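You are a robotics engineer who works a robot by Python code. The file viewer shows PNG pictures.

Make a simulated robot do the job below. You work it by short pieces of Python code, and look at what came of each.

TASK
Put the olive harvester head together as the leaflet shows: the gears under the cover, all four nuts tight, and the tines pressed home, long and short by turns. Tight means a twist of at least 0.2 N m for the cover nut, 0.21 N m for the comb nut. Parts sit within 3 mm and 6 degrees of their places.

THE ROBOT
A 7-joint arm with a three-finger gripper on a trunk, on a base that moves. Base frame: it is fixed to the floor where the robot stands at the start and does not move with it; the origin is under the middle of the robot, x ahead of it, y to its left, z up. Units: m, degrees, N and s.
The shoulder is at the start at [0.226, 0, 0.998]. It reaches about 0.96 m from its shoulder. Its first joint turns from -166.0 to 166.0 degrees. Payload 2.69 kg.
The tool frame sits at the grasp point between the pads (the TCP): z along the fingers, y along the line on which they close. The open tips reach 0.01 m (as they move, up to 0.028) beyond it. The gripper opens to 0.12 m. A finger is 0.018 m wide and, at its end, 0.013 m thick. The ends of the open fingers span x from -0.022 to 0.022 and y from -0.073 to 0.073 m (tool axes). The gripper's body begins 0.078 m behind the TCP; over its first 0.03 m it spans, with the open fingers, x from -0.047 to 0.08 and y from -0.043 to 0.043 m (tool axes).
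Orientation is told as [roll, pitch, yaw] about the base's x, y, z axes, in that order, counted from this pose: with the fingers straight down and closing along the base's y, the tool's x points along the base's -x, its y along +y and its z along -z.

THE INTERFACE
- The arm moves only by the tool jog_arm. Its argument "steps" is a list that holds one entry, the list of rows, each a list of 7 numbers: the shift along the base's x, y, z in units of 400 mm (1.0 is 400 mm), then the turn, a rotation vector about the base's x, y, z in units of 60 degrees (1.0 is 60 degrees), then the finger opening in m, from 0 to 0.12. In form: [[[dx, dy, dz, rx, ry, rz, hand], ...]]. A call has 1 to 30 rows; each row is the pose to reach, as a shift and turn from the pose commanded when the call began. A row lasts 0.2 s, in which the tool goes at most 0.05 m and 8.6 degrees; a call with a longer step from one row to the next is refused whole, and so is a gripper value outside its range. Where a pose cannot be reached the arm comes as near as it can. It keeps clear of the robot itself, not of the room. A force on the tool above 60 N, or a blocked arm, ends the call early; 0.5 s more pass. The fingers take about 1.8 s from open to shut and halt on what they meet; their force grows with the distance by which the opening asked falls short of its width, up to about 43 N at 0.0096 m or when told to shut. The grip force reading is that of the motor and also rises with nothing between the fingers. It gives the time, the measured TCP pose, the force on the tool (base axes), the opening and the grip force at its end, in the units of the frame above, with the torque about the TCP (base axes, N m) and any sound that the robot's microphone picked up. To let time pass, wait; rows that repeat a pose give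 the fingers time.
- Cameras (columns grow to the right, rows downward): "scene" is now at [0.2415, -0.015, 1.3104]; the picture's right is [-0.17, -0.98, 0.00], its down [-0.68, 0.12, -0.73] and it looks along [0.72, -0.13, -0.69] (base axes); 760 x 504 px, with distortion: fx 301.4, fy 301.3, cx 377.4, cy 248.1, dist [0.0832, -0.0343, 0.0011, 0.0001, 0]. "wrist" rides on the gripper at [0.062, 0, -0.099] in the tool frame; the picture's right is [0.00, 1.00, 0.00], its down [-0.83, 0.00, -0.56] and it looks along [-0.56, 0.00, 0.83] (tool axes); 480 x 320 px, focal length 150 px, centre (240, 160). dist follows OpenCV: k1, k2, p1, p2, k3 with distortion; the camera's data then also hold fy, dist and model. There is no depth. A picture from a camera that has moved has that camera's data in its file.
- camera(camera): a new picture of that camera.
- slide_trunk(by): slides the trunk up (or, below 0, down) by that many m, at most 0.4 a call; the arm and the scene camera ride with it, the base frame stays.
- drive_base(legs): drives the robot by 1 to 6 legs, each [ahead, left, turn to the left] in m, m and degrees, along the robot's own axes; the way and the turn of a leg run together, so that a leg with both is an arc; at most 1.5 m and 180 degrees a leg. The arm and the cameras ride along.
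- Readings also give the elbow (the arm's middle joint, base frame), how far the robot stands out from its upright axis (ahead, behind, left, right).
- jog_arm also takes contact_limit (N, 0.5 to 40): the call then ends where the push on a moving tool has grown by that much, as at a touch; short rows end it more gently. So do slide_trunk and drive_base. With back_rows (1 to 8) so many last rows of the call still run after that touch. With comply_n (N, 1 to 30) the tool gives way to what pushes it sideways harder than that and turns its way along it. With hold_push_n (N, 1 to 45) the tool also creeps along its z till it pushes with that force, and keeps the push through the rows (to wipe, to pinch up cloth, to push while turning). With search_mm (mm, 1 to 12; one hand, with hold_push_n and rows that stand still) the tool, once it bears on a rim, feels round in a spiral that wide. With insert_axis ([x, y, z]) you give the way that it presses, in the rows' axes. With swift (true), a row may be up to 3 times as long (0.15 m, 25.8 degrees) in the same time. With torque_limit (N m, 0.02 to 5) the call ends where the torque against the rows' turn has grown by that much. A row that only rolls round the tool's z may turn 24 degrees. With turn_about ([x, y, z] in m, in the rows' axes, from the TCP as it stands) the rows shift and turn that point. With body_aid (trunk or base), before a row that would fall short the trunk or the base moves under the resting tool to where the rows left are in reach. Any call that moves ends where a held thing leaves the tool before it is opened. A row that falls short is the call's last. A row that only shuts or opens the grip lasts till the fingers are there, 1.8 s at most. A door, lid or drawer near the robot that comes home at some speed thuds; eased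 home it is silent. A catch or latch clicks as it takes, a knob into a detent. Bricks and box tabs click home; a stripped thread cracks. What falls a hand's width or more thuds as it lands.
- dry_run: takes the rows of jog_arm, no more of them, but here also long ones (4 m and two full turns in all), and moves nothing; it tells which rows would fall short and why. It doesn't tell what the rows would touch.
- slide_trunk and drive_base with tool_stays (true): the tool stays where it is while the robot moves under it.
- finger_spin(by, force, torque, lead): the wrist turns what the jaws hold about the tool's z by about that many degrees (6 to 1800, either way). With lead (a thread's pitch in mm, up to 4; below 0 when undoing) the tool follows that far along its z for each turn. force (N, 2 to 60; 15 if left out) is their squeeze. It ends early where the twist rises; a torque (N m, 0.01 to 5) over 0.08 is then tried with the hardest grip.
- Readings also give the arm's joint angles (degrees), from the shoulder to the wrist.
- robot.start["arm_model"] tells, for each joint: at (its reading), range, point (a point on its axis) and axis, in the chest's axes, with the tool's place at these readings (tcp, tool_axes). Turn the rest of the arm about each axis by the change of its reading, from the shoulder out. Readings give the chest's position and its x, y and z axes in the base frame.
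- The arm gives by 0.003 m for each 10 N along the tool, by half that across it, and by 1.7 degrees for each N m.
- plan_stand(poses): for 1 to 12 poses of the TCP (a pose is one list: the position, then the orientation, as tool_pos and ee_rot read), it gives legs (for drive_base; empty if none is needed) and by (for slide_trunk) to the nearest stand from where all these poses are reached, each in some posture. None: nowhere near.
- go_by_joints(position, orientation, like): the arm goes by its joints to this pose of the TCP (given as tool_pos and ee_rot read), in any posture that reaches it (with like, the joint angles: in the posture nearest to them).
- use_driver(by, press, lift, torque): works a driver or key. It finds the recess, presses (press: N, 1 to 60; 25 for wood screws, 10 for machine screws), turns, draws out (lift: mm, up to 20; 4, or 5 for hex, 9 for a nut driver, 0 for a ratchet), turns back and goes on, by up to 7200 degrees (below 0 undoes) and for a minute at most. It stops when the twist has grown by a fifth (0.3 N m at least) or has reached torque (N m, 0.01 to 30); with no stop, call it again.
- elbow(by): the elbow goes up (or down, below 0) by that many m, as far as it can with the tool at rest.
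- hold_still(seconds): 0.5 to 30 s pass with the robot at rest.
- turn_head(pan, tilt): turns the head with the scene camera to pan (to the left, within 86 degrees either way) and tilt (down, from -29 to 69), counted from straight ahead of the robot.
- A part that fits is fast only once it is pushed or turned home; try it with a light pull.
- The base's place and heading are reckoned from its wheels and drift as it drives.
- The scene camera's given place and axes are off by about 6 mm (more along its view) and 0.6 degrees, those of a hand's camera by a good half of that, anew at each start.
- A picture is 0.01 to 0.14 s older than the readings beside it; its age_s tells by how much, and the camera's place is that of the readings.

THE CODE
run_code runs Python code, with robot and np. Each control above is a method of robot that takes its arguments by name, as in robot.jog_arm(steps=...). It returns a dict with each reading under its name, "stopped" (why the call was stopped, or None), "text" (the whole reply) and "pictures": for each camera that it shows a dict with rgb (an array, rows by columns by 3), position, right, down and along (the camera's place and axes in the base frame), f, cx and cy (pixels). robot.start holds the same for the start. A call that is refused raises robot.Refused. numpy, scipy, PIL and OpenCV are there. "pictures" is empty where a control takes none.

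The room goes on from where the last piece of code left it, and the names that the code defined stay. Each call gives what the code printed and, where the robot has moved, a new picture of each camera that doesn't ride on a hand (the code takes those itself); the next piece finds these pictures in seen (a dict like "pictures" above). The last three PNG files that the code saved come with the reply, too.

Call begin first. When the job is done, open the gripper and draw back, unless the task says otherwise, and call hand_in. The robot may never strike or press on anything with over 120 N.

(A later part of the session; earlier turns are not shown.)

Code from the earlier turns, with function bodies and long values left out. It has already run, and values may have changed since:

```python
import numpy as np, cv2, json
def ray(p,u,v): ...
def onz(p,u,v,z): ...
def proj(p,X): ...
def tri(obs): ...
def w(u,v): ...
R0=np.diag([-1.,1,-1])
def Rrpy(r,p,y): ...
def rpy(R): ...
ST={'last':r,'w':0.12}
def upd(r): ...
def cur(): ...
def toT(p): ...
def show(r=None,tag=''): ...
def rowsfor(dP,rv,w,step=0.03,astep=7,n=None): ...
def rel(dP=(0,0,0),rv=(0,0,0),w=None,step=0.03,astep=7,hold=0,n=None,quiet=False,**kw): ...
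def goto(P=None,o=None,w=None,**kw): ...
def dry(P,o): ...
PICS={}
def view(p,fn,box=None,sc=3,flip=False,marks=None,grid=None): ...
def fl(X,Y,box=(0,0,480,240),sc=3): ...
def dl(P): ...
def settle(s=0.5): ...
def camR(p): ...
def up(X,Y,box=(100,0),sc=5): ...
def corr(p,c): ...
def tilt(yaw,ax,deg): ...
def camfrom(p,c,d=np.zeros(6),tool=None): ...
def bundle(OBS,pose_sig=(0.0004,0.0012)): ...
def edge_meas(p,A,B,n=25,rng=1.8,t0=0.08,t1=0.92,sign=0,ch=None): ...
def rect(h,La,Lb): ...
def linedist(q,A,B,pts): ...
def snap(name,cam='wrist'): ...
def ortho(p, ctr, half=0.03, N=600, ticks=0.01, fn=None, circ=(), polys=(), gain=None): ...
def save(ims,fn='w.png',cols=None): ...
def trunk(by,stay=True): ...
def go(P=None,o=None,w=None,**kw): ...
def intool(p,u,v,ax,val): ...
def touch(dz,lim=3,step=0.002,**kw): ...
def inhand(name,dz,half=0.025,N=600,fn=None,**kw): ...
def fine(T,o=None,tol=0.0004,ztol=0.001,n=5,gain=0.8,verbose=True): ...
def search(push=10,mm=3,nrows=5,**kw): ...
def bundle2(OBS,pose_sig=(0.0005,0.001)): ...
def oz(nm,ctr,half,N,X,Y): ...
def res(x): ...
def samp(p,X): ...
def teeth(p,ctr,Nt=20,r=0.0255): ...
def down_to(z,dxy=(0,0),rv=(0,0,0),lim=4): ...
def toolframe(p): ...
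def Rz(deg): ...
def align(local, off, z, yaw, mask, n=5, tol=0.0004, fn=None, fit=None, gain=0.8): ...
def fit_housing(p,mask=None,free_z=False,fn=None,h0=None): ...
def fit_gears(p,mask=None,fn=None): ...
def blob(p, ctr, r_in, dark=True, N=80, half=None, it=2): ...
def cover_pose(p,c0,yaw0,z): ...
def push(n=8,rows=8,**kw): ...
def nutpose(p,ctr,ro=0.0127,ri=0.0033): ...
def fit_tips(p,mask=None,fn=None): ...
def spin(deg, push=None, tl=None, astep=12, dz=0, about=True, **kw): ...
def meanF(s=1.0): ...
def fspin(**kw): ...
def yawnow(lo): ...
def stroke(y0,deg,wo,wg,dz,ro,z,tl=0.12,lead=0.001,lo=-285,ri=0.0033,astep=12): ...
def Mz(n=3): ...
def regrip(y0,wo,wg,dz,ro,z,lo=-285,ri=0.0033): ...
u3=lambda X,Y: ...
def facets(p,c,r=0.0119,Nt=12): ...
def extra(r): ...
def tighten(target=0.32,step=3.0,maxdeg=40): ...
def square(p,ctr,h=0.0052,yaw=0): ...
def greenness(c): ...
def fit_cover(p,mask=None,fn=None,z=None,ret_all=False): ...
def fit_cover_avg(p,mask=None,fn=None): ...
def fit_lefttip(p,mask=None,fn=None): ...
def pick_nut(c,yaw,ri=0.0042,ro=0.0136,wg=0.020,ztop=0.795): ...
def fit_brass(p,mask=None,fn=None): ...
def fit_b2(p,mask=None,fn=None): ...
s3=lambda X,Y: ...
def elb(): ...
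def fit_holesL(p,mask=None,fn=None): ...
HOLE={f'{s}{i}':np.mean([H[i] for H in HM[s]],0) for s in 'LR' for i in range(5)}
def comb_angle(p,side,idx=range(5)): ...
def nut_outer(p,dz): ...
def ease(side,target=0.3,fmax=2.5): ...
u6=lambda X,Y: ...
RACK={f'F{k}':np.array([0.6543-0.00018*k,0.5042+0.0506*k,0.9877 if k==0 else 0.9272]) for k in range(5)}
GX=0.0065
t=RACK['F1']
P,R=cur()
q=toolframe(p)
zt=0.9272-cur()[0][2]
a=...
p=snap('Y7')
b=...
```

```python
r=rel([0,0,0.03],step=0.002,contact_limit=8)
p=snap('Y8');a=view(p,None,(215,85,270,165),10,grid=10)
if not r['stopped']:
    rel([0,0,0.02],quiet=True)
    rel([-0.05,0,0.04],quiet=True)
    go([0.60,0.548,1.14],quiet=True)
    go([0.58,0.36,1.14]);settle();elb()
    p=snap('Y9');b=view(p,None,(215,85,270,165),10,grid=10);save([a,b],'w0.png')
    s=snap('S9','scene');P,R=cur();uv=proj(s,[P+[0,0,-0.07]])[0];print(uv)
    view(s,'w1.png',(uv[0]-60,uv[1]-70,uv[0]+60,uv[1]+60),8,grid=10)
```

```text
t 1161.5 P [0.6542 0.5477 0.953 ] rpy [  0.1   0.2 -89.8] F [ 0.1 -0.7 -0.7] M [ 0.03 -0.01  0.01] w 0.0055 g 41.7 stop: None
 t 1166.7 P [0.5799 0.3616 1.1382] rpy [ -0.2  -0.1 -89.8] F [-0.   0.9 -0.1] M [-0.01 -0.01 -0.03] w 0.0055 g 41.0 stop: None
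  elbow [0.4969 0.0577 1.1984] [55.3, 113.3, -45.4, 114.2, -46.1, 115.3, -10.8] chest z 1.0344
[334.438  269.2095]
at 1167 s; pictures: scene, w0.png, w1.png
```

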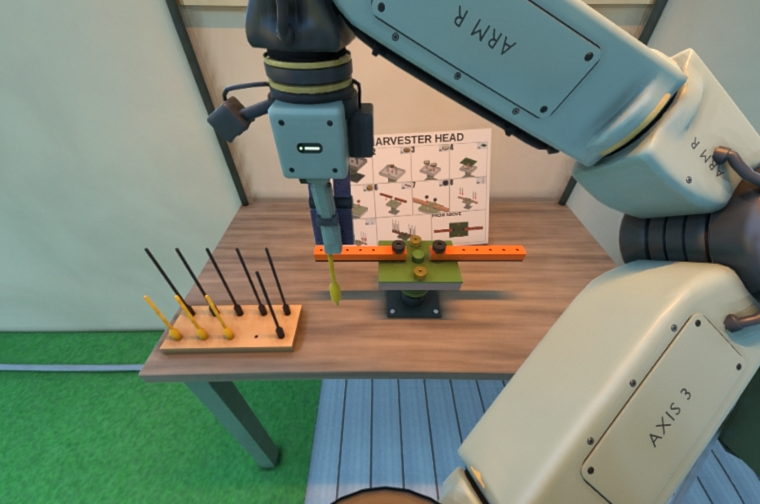

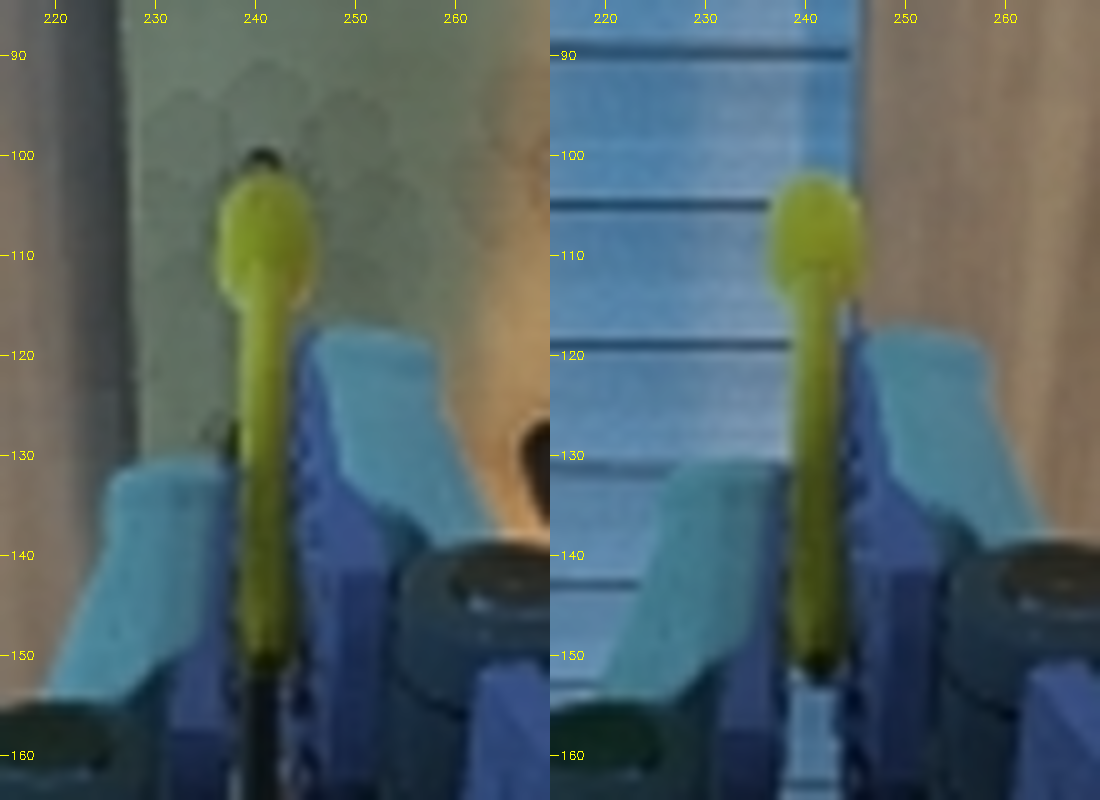

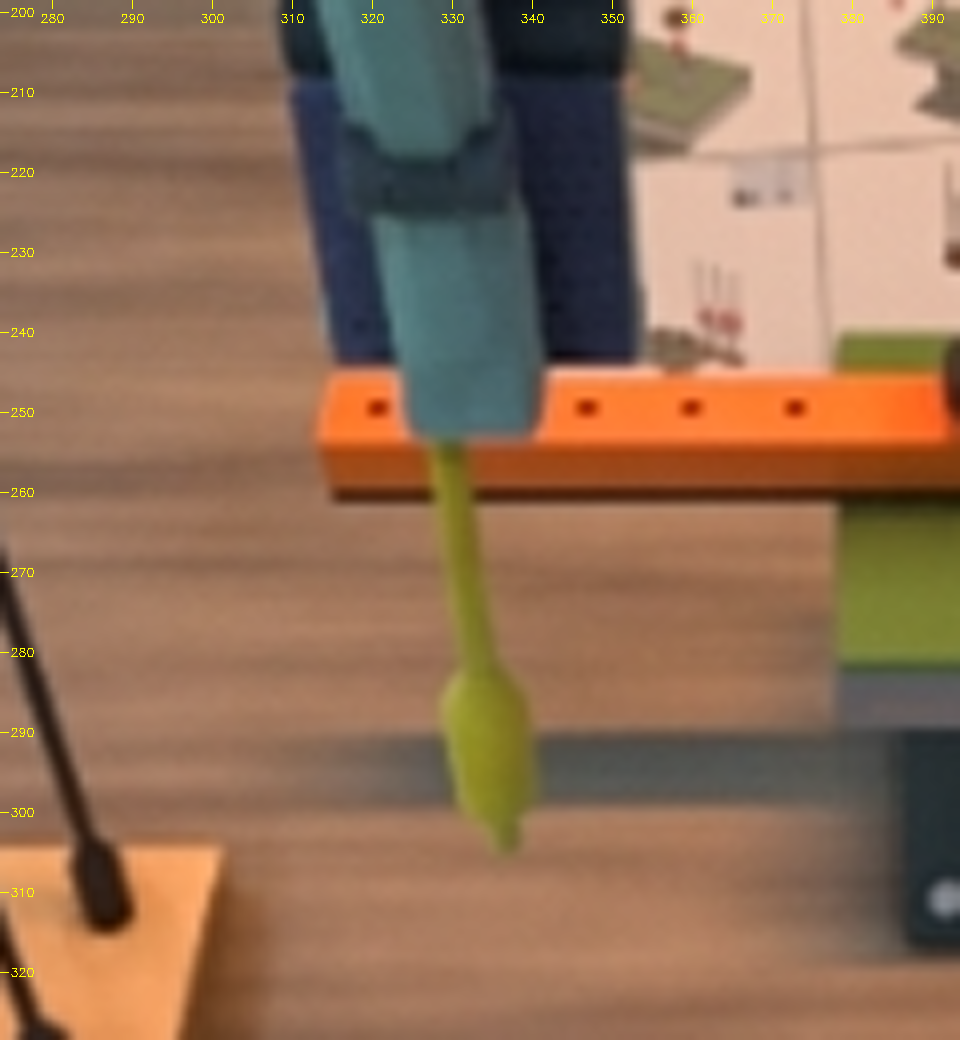

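```python
from scipy.optimize import minimize
def fit_collar(q,c0,R0_=0.0072,Hc=0.02,fixR=None,span=0.003,fn=False,rodr=None):
    # q: picture; c0: guess of the centre of the collar's bottom face (axis vertical in q's frame)
    c0=np.array(c0,float);cam=q['position'];d=(cam-c0)*[1,1,0];d/=np.linalg.norm(d);t=np.array([-d[1],d[0],0])
    ang=np.radians(np.linspace(-80,80,17));U=np.cos(ang)[:,None]*d+np.sin(ang)[:,None]*t
    hs=np.linspace(0.002,Hc,5);U2=np.vstack([np.tile(t,(5,1)),np.tile(-t,(5,1))]);Z2=np.r_[hs,hs][:,None]*[0,0,1]
    UU=np.vstack([U,U2]);ZZ=np.vstack([0*U,Z2]);dd=np.linalg.norm(cam-c0)/150*0.7
    def f(x):
        R=fixR or R0_+x[2]/1e3;c=c0+[x[0]/1e3,x[1]/1e3,0]
        g=np.linalg.norm(samp(q,c+ZZ+UU*(R+dd))-samp(q,c+ZZ+UU*(R-dd)),axis=1)
        return -np.mean(np.sqrt(g))+0.5*x[2]**2*0.05
    gr=np.arange(-span*1e3,span*1e3+.01,0.75)
    best=min([(f((i,j,0)),i,j) for i in gr for j in gr]);x0=np.array([best[1],best[2],0.])
    s=minimize(f,x0,method='Nelder-Mead',options=dict(initial_simplex=x0+[[0,0,0],[.4,0,0],[0,.4,0],[0,0,.3]],xatol=0.02,fatol=1e-3))
    c=c0+[s.x[0]/1e3,s.x[1]/1e3,0];R=fixR or R0_+s.x[2]/1e3
    if fn:return c,R,proj(q,c+ZZ+UU*R)
    return c,R
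zb=0.80-0.924;ims=[]
for k in ['Y6','Y7','Y8','Y9']:
    q=toolframe(PICS[k]);c,R_,uv=fit_collar(q,[-GX,0,zb],fn=True);print(k,c*1000,R_*1000);ims.append(view(q,None,(228,94,254,122),13,marks=uv))
save(ims)
p=PICS['Y8'];h=onz(p,240.6,100.3,0.80);print('hole',h,p['tool'][0])
for k in ['Y4','Y5','Y6','Y8']:
    p=PICS[k];print(k,[ (np.round((fit_collar(p,np.r_[RACK[n][:2],0.80],R0_=r0)[0]-np.r_[RACK[n][:2],0.8])*1000,1),round(fit_collar(p,np.r_[RACK[n][:2],0.80],R0_=r0)[1]*1000,2)) for n,r0 in [('F1',0.0072),('B1',0.0067),('B2',0.0067)]])
```

```text
Y6 [  -4.2741    1.0775 -124.    ] 7.422622845910663
Y7 [  -3.7751    0.8765 -124.    ] 7.588676458619066
Y8 [  -6.2877    0.1719 -124.    ] 6.916049649922912
Y9 [  -5.9241    0.6115 -124.    ] 6.641758887833843
hole [0.6542 0.5568 0.8   ] [0.6542 0.5477 0.953 ]
Y4 [(array([ 0.8, -2.2,  0. ]), np.float64(7.44)), (array([0.9, 0.2, 0. ]), np.float64(6.74)), (array([ 0.8, -0. ,  0. ]), np.float64(6.86))]
Y5 [(array([ 1.6, -2.1,  0. ]), np.float64(7.43)), (array([1.5, 0.7, 0. ]), np.float64(6.71)), (array([1.6, 0.5, 0. ]), np.float64(6.93))]
Y6 [(array([ 0.4, -2. ,  0. ]), np.float64(7.5)), (array([ 0.8, -0.1,  0. ]), np.float64(6.9)), (array([0.6, 0.4, 0. ]), np.float64(6.84))]
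Y8 [(array([-0. , -2.2,  0. ]), np.float64(5.98)), (array([0.1, 0.2, 0. ]), np.float64(6.77)), (array([0.3, 0.1, 0. ]), np.float64(7.04))]
at 1167 s; pictures: w.png
```

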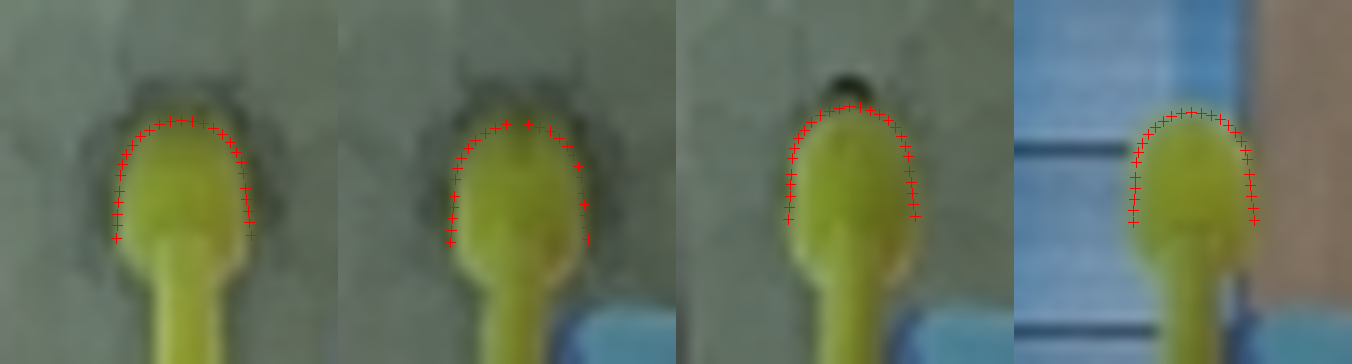

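```python
def hole_c(p,c0,r=0.0055):
    c=np.array(c0,float);t=np.linspace(-r,r,23);A,B=np.meshgrid(t,t,indexing='ij');rr=np.hypot(A,B)
    for it in range(4):
        g=samp(p,c+np.stack([A,B,0*A],-1))[...,0];bg=np.median(g[(rr>r*0.85)&(rr<r*1.15)]);w=np.clip(bg*0.85-g,0,None)*(rr<r)
        if w.sum()<=0:return None,0
        c=c+[(w*A).sum()/w.sum(),(w*B).sum()/w.sum(),0]
    return c,w.max()/bg
FILLED={}
def comb_shift(p,key,verbose=True):
    ds=[];out=[]
    for i in range(5):
        k=f'{key[0]}{i}'
        if k==key or k in FILLED:continue
        c,a=hole_c(p,HOLE[k])
        if c is not None and a>0.3 and np.abs(c-HOLE[k]).max()<0.004:ds.append(c-HOLE[k]);out.append((k,np.round((c-HOLE[k])[:2]*1000,1).tolist()))
    if verbose:print('   ',out)
    return np.median(ds,0) if ds else None
def tine_err(key,OFF,verbose=True):
    p=snap('A');P,R=p['tool'];sh=comb_shift(p,key,verbose);X=P+R@R0.T@OFF
    return HOLE[key]+sh-X,p
OFF=np.array([-0.0056,0.0003,-0.141]);key='R3'
print(HOLE)
T=HOLE[key]-OFF+[0,0,0.02]
go([0.66,0.2,1.12],[0,0,-45],quiet=True)
go([T[0],T[1],1.12],[0,0,0],quiet=True);go(T+[0,0,-0.012],[0,0,0]);settle();elb()
e,p=tine_err(key,OFF);print(e*1000)
q=toolframe(p);print(fit_collar(q,[-GX,0,zb]))
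view(p,'w0.png',(180,75,300,165),9,grid=10,marks=proj(p,[HOLE[f'R{i}'] for i in range(5)]))
s=snap('S10','scene');uv=proj(s,[HOLE[key]])[0];view(s,'w1.png',(uv[0]-50,uv[1]-50,uv[0]+50,uv[1]+25),10,grid=10);
```

```text
{'L0': array([0.7639, 0.3218, 0.9405]), 'L1': array([0.7637, 0.3478, 0.9405]), 'L2': array([0.7636, 0.3738, 0.9405]), 'L3': array([0.7635, 0.3998, 0.9405]), 'L4': array([0.7634, 0.4258, 0.9405]), 'R0': array([0.7649, 0.1418, 0.9405]), 'R1': array([0.765 , 0.1158, 0.9405]), 'R2': array([0.7652, 0.0898, 0.9405]), 'R3': array([0.7654, 0.0638, 0.9405]), 'R4': array([0.7656, 0.0378, 0.9405])}
 t 1171.7 P [0.7695 0.0654 1.0908] rpy [0.2 0.1 0.3] F [-0.3 -0.8  0. ] M [0.03 0.01 0.02] w 0.0055 g 41.7 stop: None
  elbow [0.4478 0.0119 1.174 ] [68.4, 110.9, -70.0, 76.3, -72.7, 113.3, -164.6] chest z 1.0343
    [('R0', [-0.8, -0.2]), ('R1', [-0.8, -0.1]), ('R2', [-0.6, -0.1]), ('R4', [-0.1, 0.2])]
[ 1.0974 -2.2278 -9.0107]
(array([-0.0056,  0.0004, -0.124 ]), np.float64(0.007236024476725633))
at 1172 s; pictures: scene, w0.png, w1.png
```

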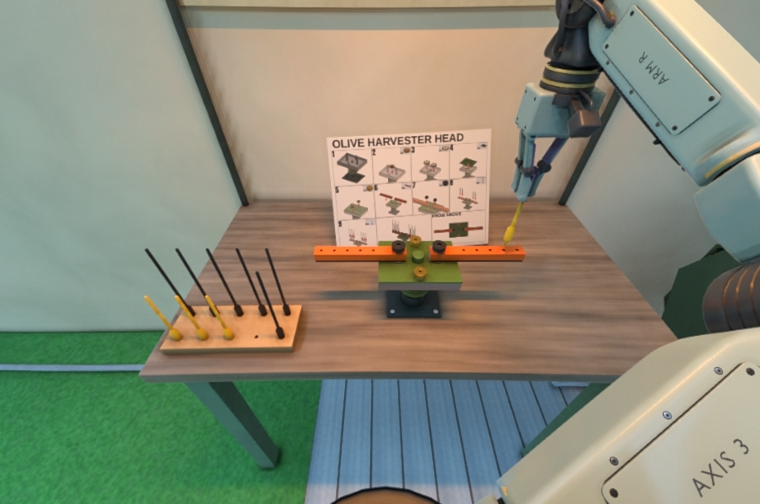

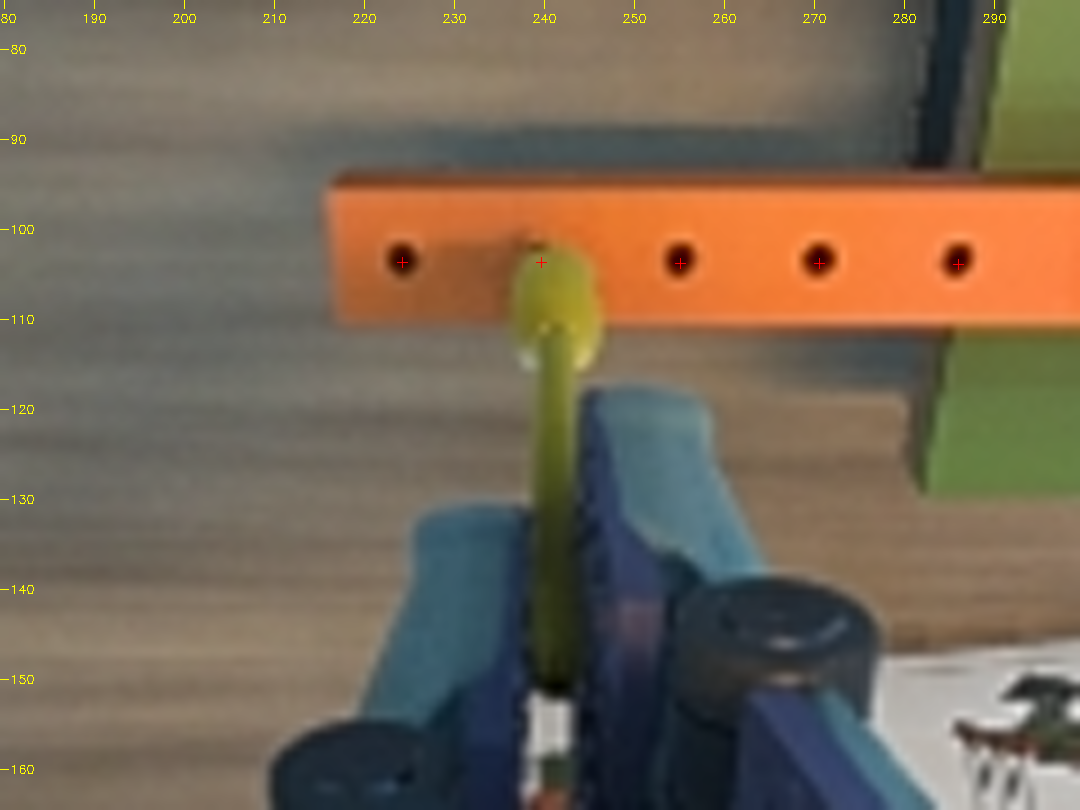

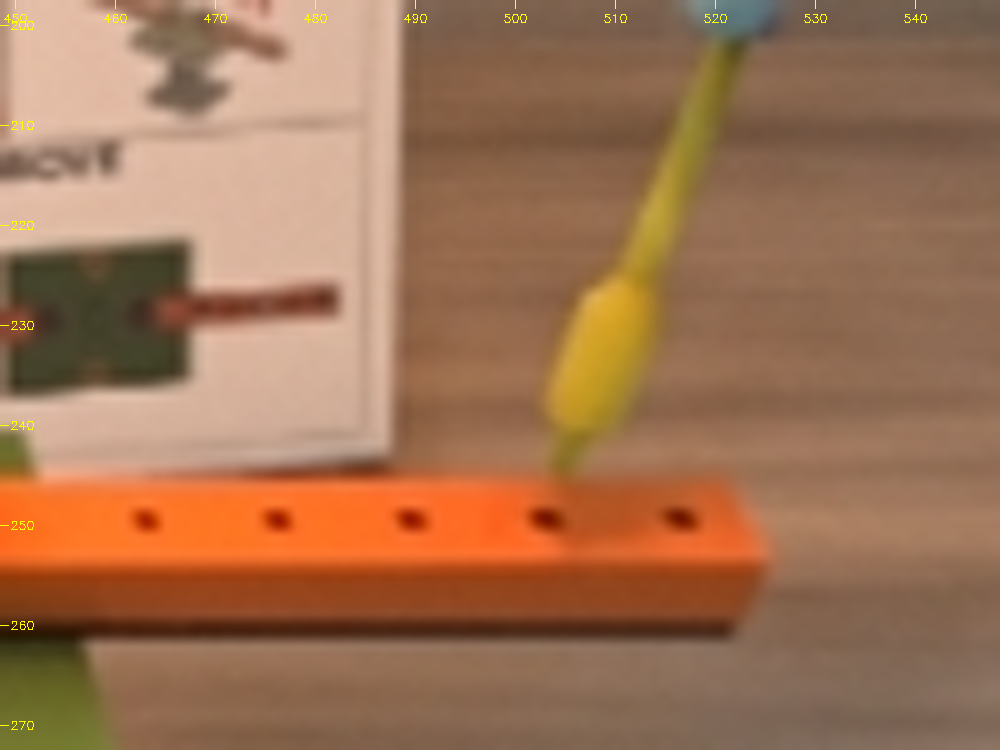

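```python
show()
```

```text
 t 1172.2 P [0.7695 0.0654 1.0905] rpy [0.1 0.1 0.2] F [-0.7  0.7 -0.1] M [-0.01  0.02 -0.02] w 0.0055 g 41.3 stop: None
at 1172 s; pictures: none, as the robot has not moved
```

```python
def servo(key,OFF,dz=None,n=5,tol=0.0004):
    for it in range(n):
        e,p=tine_err(key,OFF,verbose=(it==0));print(' err',np.round(e*1000,1))
        if np.hypot(*e[:2])<tol and (dz is None or abs(e[2]+dz)<0.001):break
        d=e*[0.8,0.8,0]
        if dz is not None:d[2]=(e[2]+dz)
        rel(d,quiet=True,hold=1)
    return e,p
e,p=servo(key,OFF,dz=0.004)
P,R=p['tool'];X=P+R@R0.T@OFF
uv=proj(p,np.array([X]+[HOLE[f'R{i}'] for i in range(5)]))
u,v=uv[0]
view(p,'a.png',(u-70,v-50,u+70,v+40),7,marks=uv);view(p,'b.png',None,2);show();print(ST['last']['joint angles'])
```

```text
[('R0', [-0.8, -0.2]), ('R1', [-0.7, -0.1]), ('R2', [-0.6, -0.1]), ('R4', [-0.1, 0.2])]
 err [ 1.1 -2.2 -9. ]
 err [ 0.2  0.3 -3.4]
 t 1173.0 P [0.77   0.0627 1.0849] rpy [0.1 0.1 0.2] F [-0.3 -0.4  0. ] M [-0.03  0.01  0.02] w 0.0055 g 41.3 stop: None
[68.6, 110.3, -70.3, 76.7, -73.1, 112.8, -164.7]
at 1173 s; pictures: scene, a.png, b.png
```

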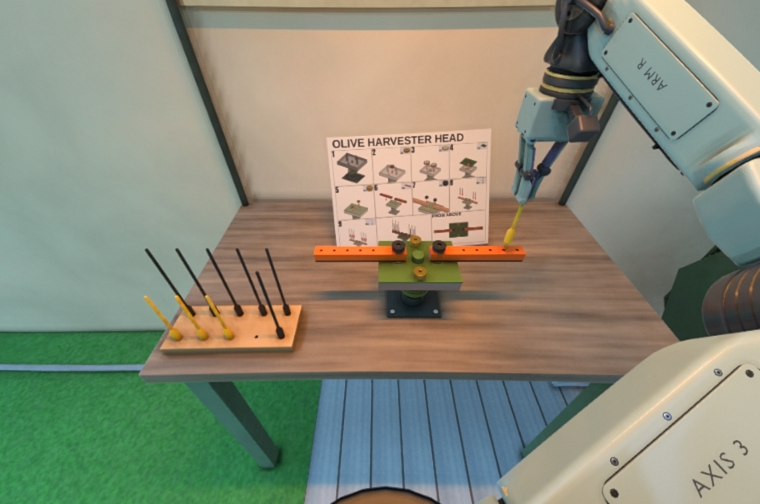

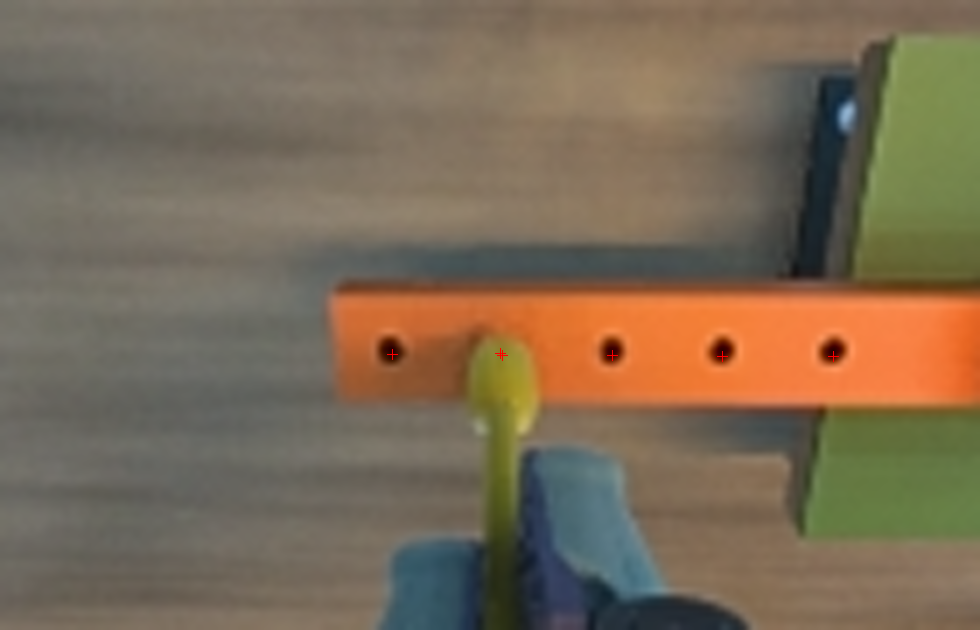

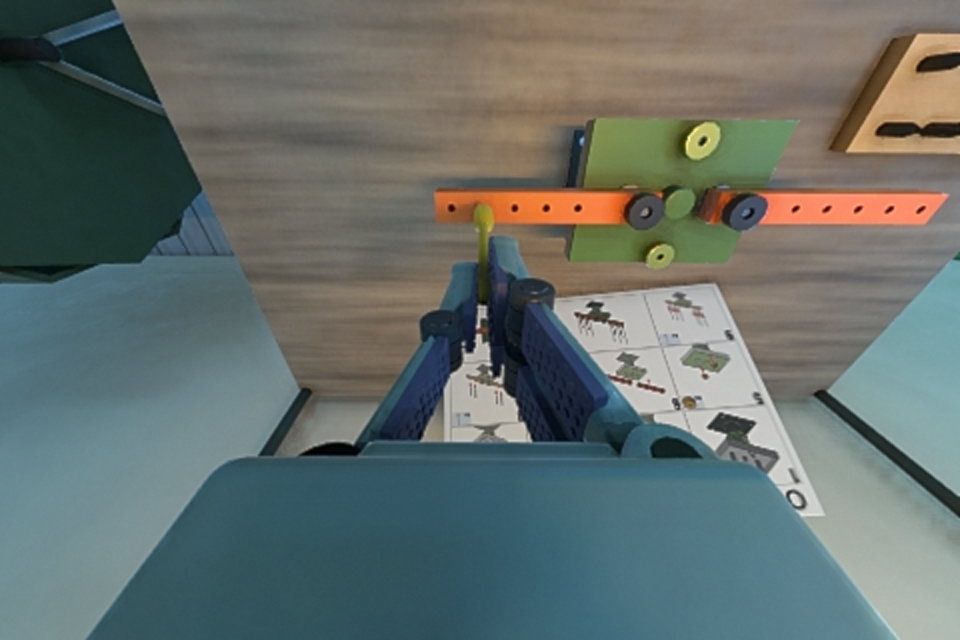

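```python
r=touch(0.018,lim=3,step=0.0015);print(extra(r))
e,p=tine_err(key,OFF);print(np.round(e*1000,1))
def look(p,key,OFF,fn='a.png'):
    P,R=p['tool'];X=P+R@R0.T@OFF
    uv=proj(p,np.array([X]+[HOLE[f'{key[0]}{i}'] for i in range(5)]))
    u,v=uv[0]
    return view(p,fn,(u-70,v-50,u+70,v+40),7,marks=uv)
look(p,key,OFF);print(meanF(0.6))
```

```text
t 1175.8 P [0.7722 0.0632 1.0704] rpy [0.  0.1 0.2] F [ 0.   0.8 -1.1] M [ 0.07 -0.02 -0.01] w 0.0055 g 41.6 stop: stopped in row 12: the force on the tool changed by as much as was asked; the commanded pose now lies on the row's line, as far along as the tool got
{'stopped in row 12': "the force on the tool changed by as much as was asked; the commanded pose now lies on the row's line, as far along as the tool got"}
    [('R0', [-0.9, 0.0]), ('R1', [-0.9, -0.0]), ('R2', [-0.7, -0.1]), ('R4', [-0.3, 0.2])]
[-1.8  0.3 11.1]
  meanF [ 0.17  0.57 -0.18] P [0.7731 0.0621 1.0702] M [ 0.15 -0.01 -0.01]
[ 0.173  0.571 -0.18 ]
at 1176 s; pictures: scene, a.png
```

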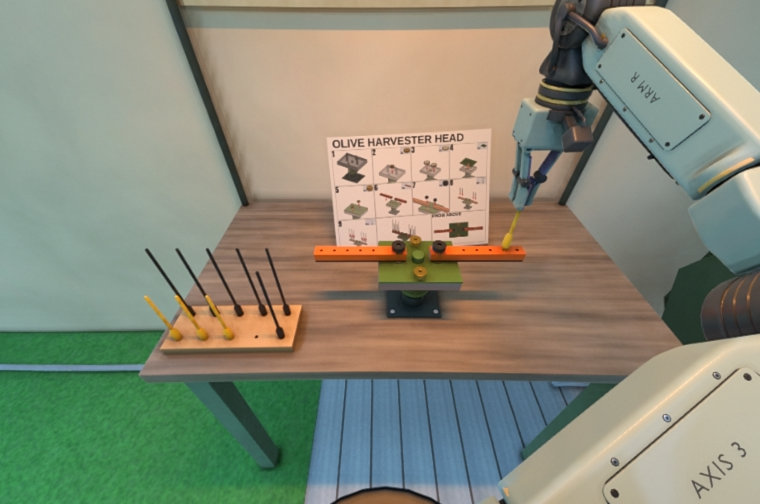

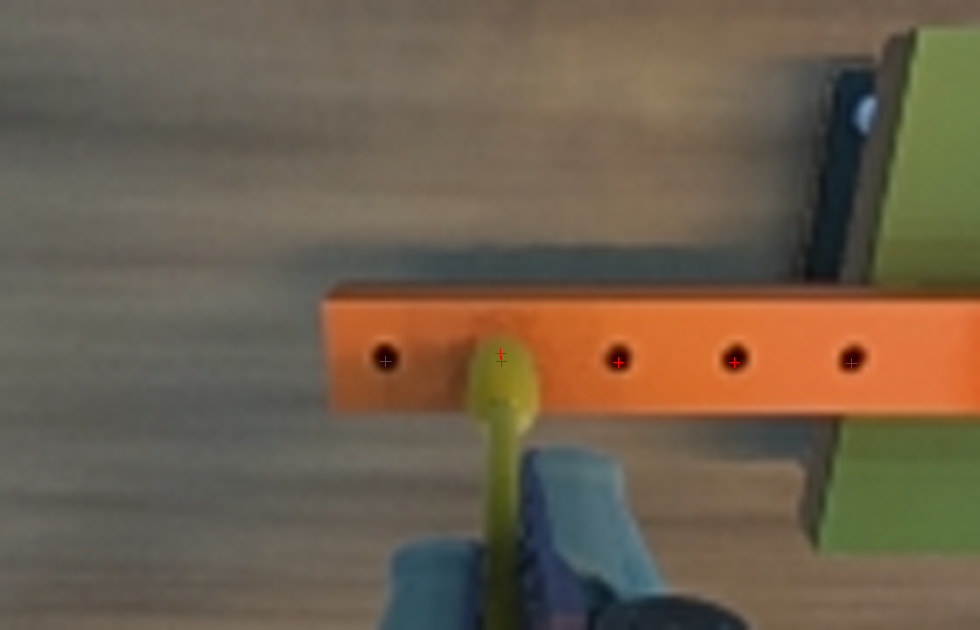

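```python
rel([-0.0015,0.0003,0],hold=2)
e,p=tine_err(key,OFF,False);print(np.round(e*1000,1))
r=touch(0.008,lim=10,step=0.001);print(extra(r));meanF(0.5)
e,p=tine_err(key,OFF);print(np.round(e*1000,1));look(p,key,OFF);
```

```text
t 1177.1 P [0.7714 0.0631 1.0705] rpy [-0.2 -0.2  0.2] F [ 1.4 -0.1  0.2] M [ 0.1  -0.11  0.  ] w 0.0055 g 41.2 stop: None
[-1.7  0.7 11. ]
 t 1179.0 P [0.7705 0.0622 1.0653] rpy [-0.3 -0.1  0.2] F [0.5 0.6 5.6] M [ 0.12 -0.09  0.02] w 0.0055 g 41.3 stop: None
{}
  meanF [0.82 0.37 5.7 ] P [0.7704 0.0618 1.0652] M [ 0.09 -0.04 -0.05]
    [('R0', [-1.2, -1.7]), ('R1', [-1.2, -1.5]), ('R2', [-1.2, -1.5]), ('R4', [-1.0, -1.1])]
[-0.9  0.5 16.3]
at 1180 s; pictures: scene, a.png
```

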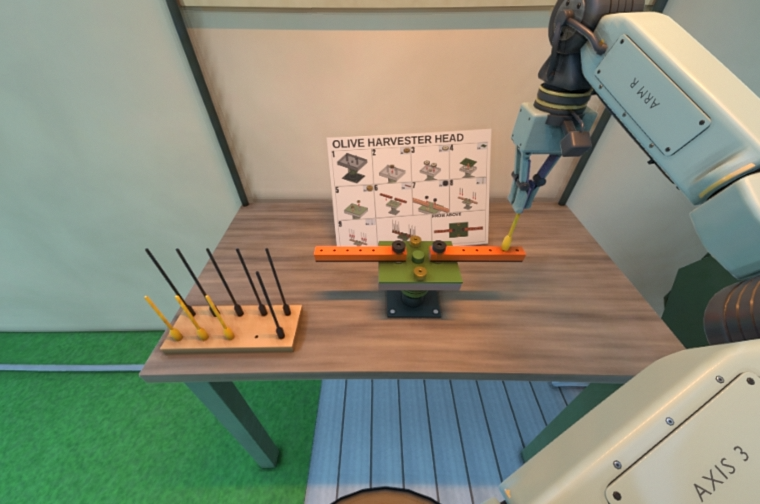

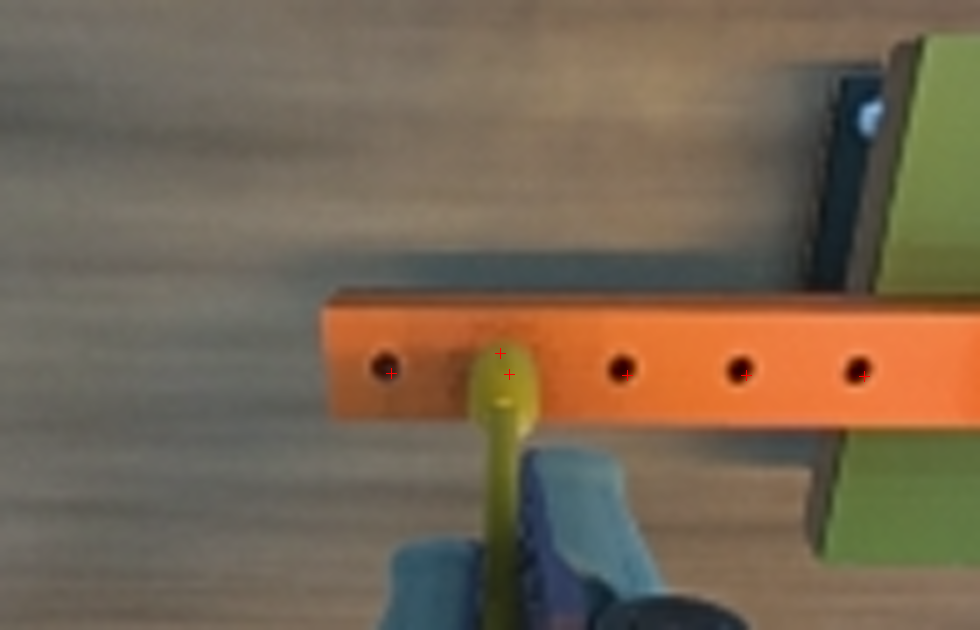

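```python
for i in range(4):
    r=rel([0,0,-0.0015],hold=1,n=1);print(extra(r))
    if r['contact_force'][2]>22:break
p=snap('A');look(p,key,OFF);print(fit_collar(toolframe(p),[-0.0056,0.0003,-0.124]))
```

```text
t 1180.0 P [0.7709 0.0633 1.0651] rpy [-0.3 -0.1  0.2] F [1.  0.4 7.4] M [ 0.06 -0.02  0.03] w 0.0055 g 41.5 stop: None
{}
 t 1180.5 P [0.7704 0.0627 1.0656] rpy [-0.3 -0.2  0.2] F [0.3 0.5 9.7] M [ 0.02 -0.06  0.  ] w 0.0055 g 41.4 stop: None
{}
 t 1181.0 P [0.7713 0.0615 1.0631] rpy [-0.1  0.   0.2] F [ 0.7  0.7 10.3] M [ 0.08  0.08 -0.04] w 0.0055 g 41.7 stop: None
{}
 t 1181.6 P [0.7724 0.0623 1.0619] rpy [-0.3  0.3  0.1] F [ 0.1 -0.2  8.4] M [ 0.06  0.06 -0.01] w 0.0055 g 42.2 stop: None heard: snap
{'heard': 'snap'}
(array([-0.0054,  0.0008, -0.124 ]), np.float64(0.0071264895259623845))
at 1182 s; pictures: scene, a.png
```

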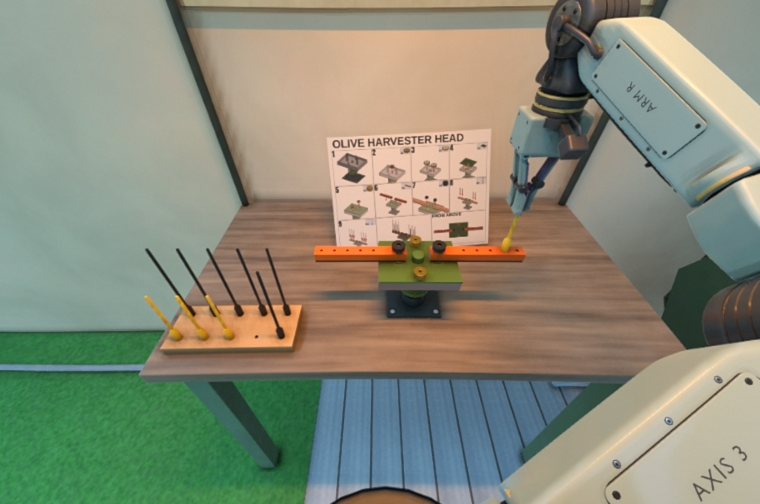

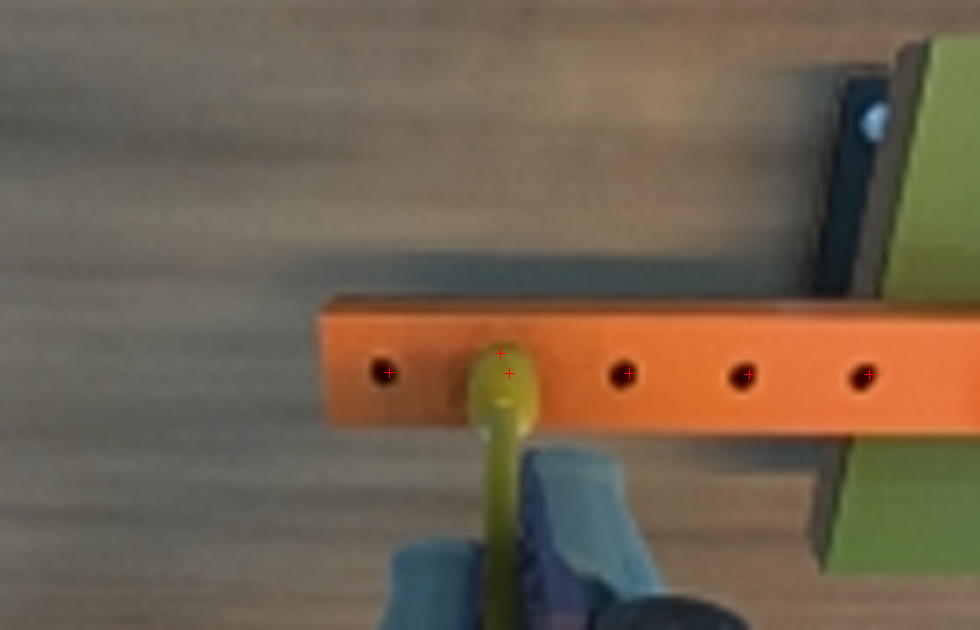

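```python
for i in range(2):
    r=rel([0,0,-0.0012],hold=1,n=1);print(extra(r))
    if r['contact_force'][2]>13:break
for i in range(6):
    r=rel([0,0,0.002 if r['contact_force'][2]>3 else 0.0012],hold=1,n=1);print(extra(r))
    if r['contact_force'][2]<-3:break
meanF(0.5)
```

```text
t 1182.3 P [0.7705 0.0626 1.0601] rpy [-0.1 -0.1  0.2] F [-0.  -1.  10.1] M [0.03 0.05 0.02] w 0.0055 g 41.6 stop: None
{}
 t 1182.7 P [0.7703 0.0625 1.0601] rpy [-0.1 -0.2  0.2] F [ 0.7 -0.1  9.9] M [ 0.09 -0.06  0.  ] w 0.0055 g 41.5 stop: None
{}
 t 1183.2 P [0.7705 0.0627 1.0601] rpy [-0.1  0.   0.2] F [-0.   0.6  7.5] M [ 0.04  0.07 -0.02] w 0.0055 g 41.4 stop: None
{}
 t 1183.7 P [0.7704 0.0623 1.0603] rpy [0.  0.  0.2] F [1.4 0.9 1.5] M [ 0.13 -0.04  0.03] w 0.0055 g 41.6 stop: None
{}
 t 1184.2 P [0.7723 0.0631 1.0606] rpy [-0.1  0.3  0.2] F [0.2 0.8 3. ] M [ 0.11  0.12 -0.04] w 0.0055 g 42.2 stop: None
{}
 t 1184.7 P [0.7722 0.0633 1.0607] rpy [-0.2  0.2  0.2] F [-0.1  0.9 -0.5] M [0.07 0.08 0.  ] w 0.0055 g 41.7 stop: None
{}
 t 1185.2 P [0.7722 0.0634 1.0608] rpy [-0.2  0.2  0.2] F [ 0.1 -0.2 -2.3] M [ 0.05  0.07 -0.01] w 0.0055 g 41.1 stop: None
{}
 t 1185.7 P [0.7724 0.0634 1.061 ] rpy [-0.2  0.3  0.2] F [-1.6  0.9 -7.8] M [ 0.08  0.04 -0.05] w 0.0055 g 41.7 stop: None
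{}
  meanF [-1.09  0.97 -7.52] P [0.7725 0.0633 1.0611] M [0.06 0.05 0.02]
at 1186 s; pictures: scene
```

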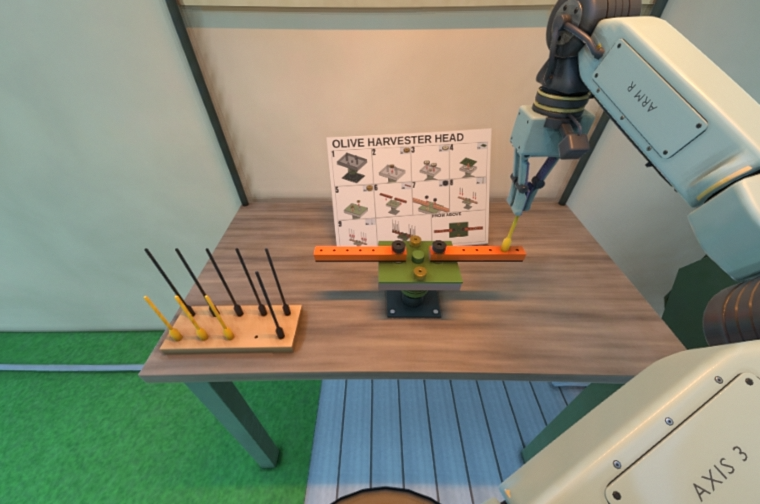

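```python
r=rel([0,0,-0.007],step=0.003,hold=1)
for i in range(5):
    r=rel([0,0,-0.0015],hold=1,n=1);print(extra(r))
    if r['contact_force'][2]>13.5:break
def unload():
    for i in range(5):
        fz=ST['last']['contact_force'][2]
        if abs(fz)<2:break
        rel([0,0,np.clip(fz*0.0004,-0.004,0.005)],hold=1,n=1)
unload()
p=snap('A');look(p,key,OFF);print(fit_collar(toolframe(p),[-0.0056,0.0003,-0.124]))
```

```text
t 1187.1 P [0.7721 0.0629 1.0605] rpy [0.  0.  0.2] F [-0.4  1.2  6.9] M [0.17 0.06 0.04] w 0.0055 g 41.7 stop: None
 t 1187.6 P [0.7724 0.0627 1.0603] rpy [0.  0.1 0.2] F [-1.5  2.   9.2] M [ 0.14  0.15 -0.01] w 0.0055 g 40.9 stop: None
{}
 t 1188.1 P [0.7721 0.0628 1.0602] rpy [-0.1 -0.1  0.2] F [-0.4  1.  11.5] M [0.14 0.01 0.02] w 0.0055 g 41.7 stop: None
{}
 t 1188.6 P [0.7719 0.0635 1.0592] rpy [-0.3  0.1  0.2] F [-1.1  0.7 14.7] M [ 0.01  0.12 -0.03] w 0.0055 g 42.2 stop: None
{}
 t 1189.2 P [0.7719 0.0632 1.0596] rpy [-0.2  0.1  0.2] F [0.4 1.1 4.5] M [ 0.1  -0.01 -0.01] w 0.0055 g 41.7 stop: None
 t 1189.7 P [0.772  0.0632 1.0597] rpy [-0.2  0.1  0.2] F [0.7 0.6 1.9] M [ 0.06 -0.05  0.  ] w 0.0055 g 41.1 stop: None
(array([-0.0054,  0.0012, -0.124 ]), np.float64(0.007185444095239724))
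at 1190 s; pictures: scene, a.png
```

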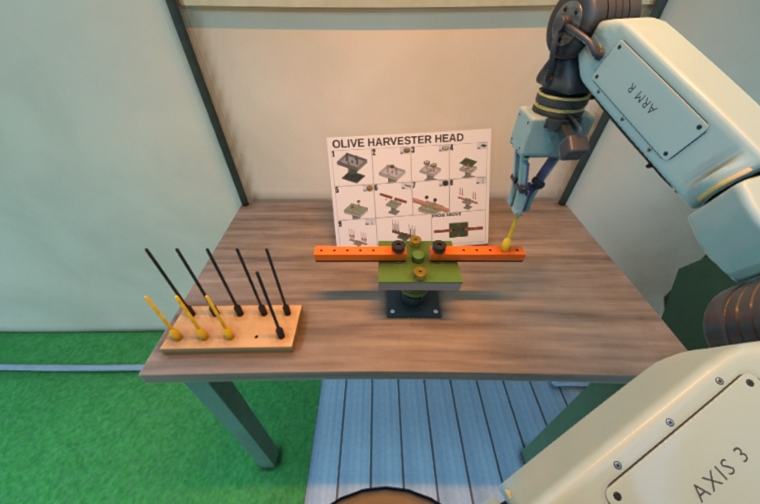

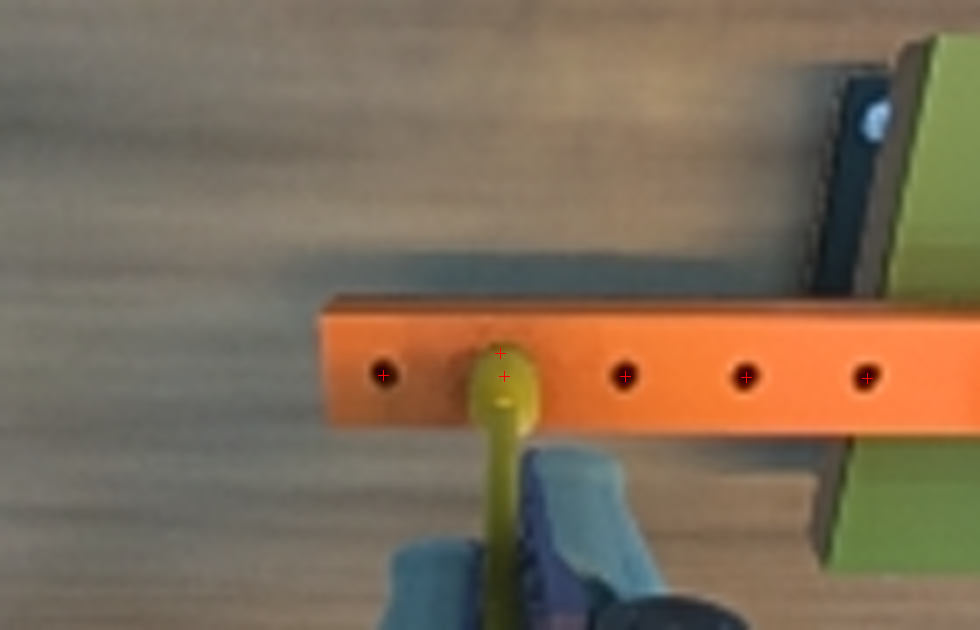

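```python
rel(w=0.024,hold=2);rel([0,0,0.05],step=0.015)
FILLED['R3']='short'
p=snap('A');ims=[look(p,key,OFF,None)]
print(comb_angle(p,'R',[0,1,2,4])[0])
go([0.655,0.0654,1.12],[0,0,0])
k='F2';a,b=RACK[k][:2];print(RACK[k])
go([a,0.33,1.12],[0,0,-45]);go([a,b-GX,1.10],[0,0,-90]);go([a,b-GX,1.035],[0,0,-90]);settle();elb()
p=snap('B');view(p,'b.png',None,2);save(ims,'a.png')
```

```text
t 1190.9 P [0.7716 0.0626 1.0592] rpy [-0.3  0.1  0.2] F [-0.7 -0.1 -0.1] M [ 0.01 -0.02  0.  ] w 0.024 g 0.1 stop: None
 t 1192.1 P [0.7719 0.0623 1.1082] rpy [0.  0.  0.3] F [-0.9 -0.4 -0.5] M [ 0.01 -0.02 -0.02] w 0.024 g 0.1 stop: None
0.2697344755671033
 t 1193.4 P [0.6572 0.0644 1.1192] rpy [-0.4 -0.2  0.1] F [-0.2 -0.1  0.4] M [-0.   -0.02  0.03] w 0.024 g 0.0 stop: None
[0.6539 0.6054 0.9272]
 t 1195.6 P [0.6483 0.3314 1.1213] rpy [  0.    0.4 -45.4] F [-0.2 -0.4 -0.1] M [-0.01  0.05 -0.01] w 0.024 g 0.0 stop: None
 t 1197.8 P [0.6601 0.5984 1.1018] rpy [  0.    0.  -89.8] F [0.6 0.4 0.9] M [ 0.02  0.01 -0.04] w 0.024 g 0.0 stop: None
 t 1198.7 P [0.6508 0.5979 1.0315] rpy [  0.3   0.1 -90.1] F [-0.6 -0.2  0.5] M [-0.    0.01  0.02] w 0.024 g 0.0 stop: None
  elbow [0.6114 0.2458 1.1955] [16.7, 114.7, -75.1, 99.6, -63.0, 99.1, -1.1] chest z 1.0352
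at 1199 s; pictures: scene, b.png, a.png
```

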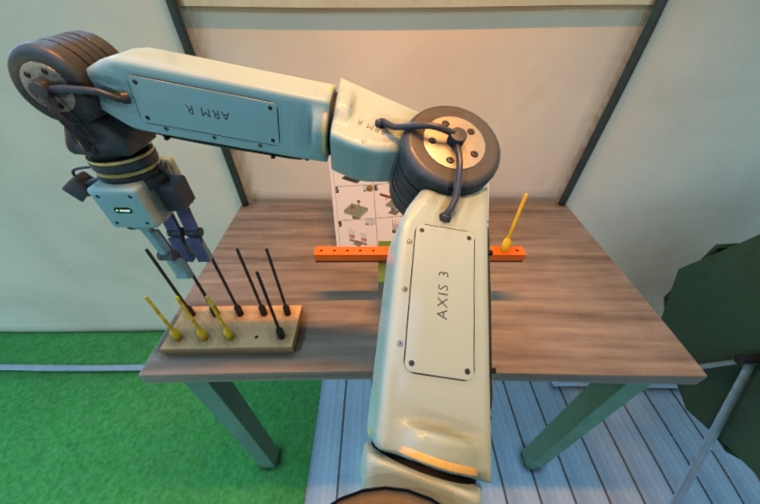

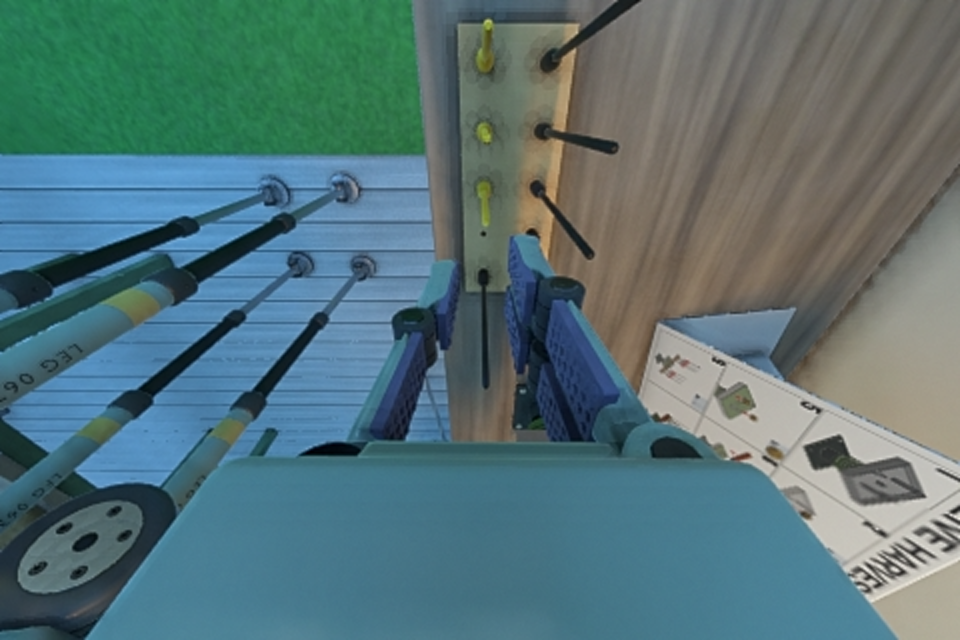

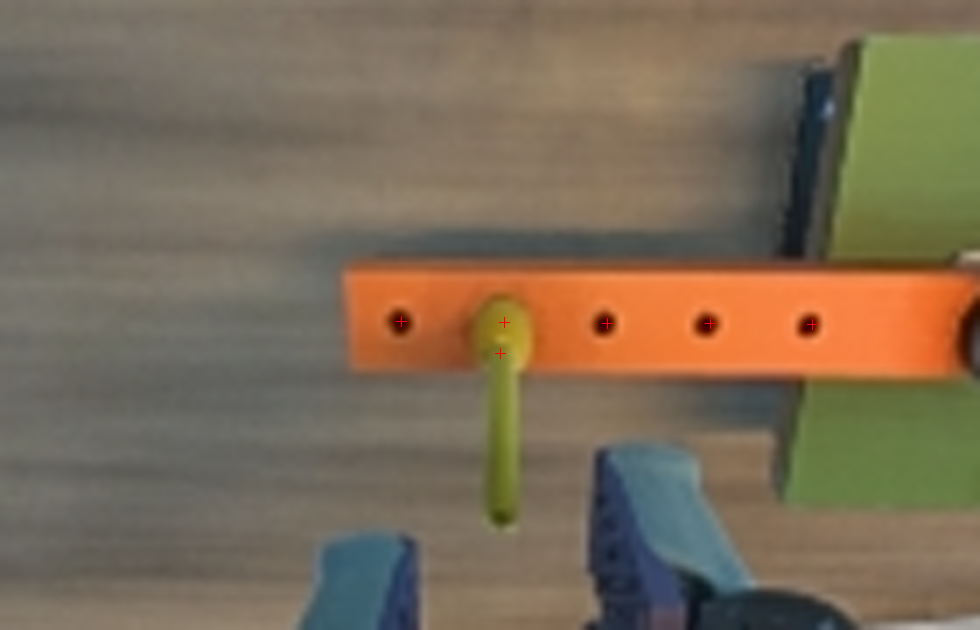

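```python
TAKEN={'F1'}
def rack_shift(p,k,verbose=True):
    j=int(k[1]);ds=[];out=[]
    for kk in RACK:
        if kk in TAKEN or kk==k:continue
        if kk[0]=='F' and kk!='F0':continue
        if abs(int(kk[1])-j-0.5)>1.6:continue
        c0=np.r_[RACK[kk][:2],0.80]
        c,R=fit_collar(p,c0,0.0068,fixR=0.0068);ds.append(c-c0);out.append((kk,np.round((c-c0)[:2]*1000,1).tolist()))
    if verbose:print('   ',out)
    return np.median(ds,0) if ds else np.zeros(3)
def rack_look(p,k,fn='a.png'):
    pts=[np.r_[RACK[kk][:2],0.80] for kk in RACK]+[RACK[k]]
    uv=proj(p,np.array(pts));u,v=proj(p,np.array([np.r_[RACK[k][:2],0.80]]))[0]
    return view(p,fn,(u-90,v-70,u+90,v+90),5,marks=uv)
go([a,b-GX,0.965],[0,0,-90],step=0.02);settle()
p=snap('B');sh=rack_shift(p,k);P,R=p['tool'];print(np.round((np.array([a,b-GX,0])+sh-P)[:2]*1000,1));rack_look(p,k);
```

```text
t 1200.6 P [0.6558 0.5983 0.9664] rpy [  0.3   0.1 -90.1] F [ 0.   0.4 -0.1] M [-0.01  0.03 -0.01] w 0.024 g 0.1 stop: None
    [('B1', [4.3, -5.9]), ('B2', [0.9, -1.5]), ('B3', [0.7, -1.7]), ('B4', [0.5, -1.5])]
[-1.1 -0.9]
at 1201 s; pictures: scene, a.png
```

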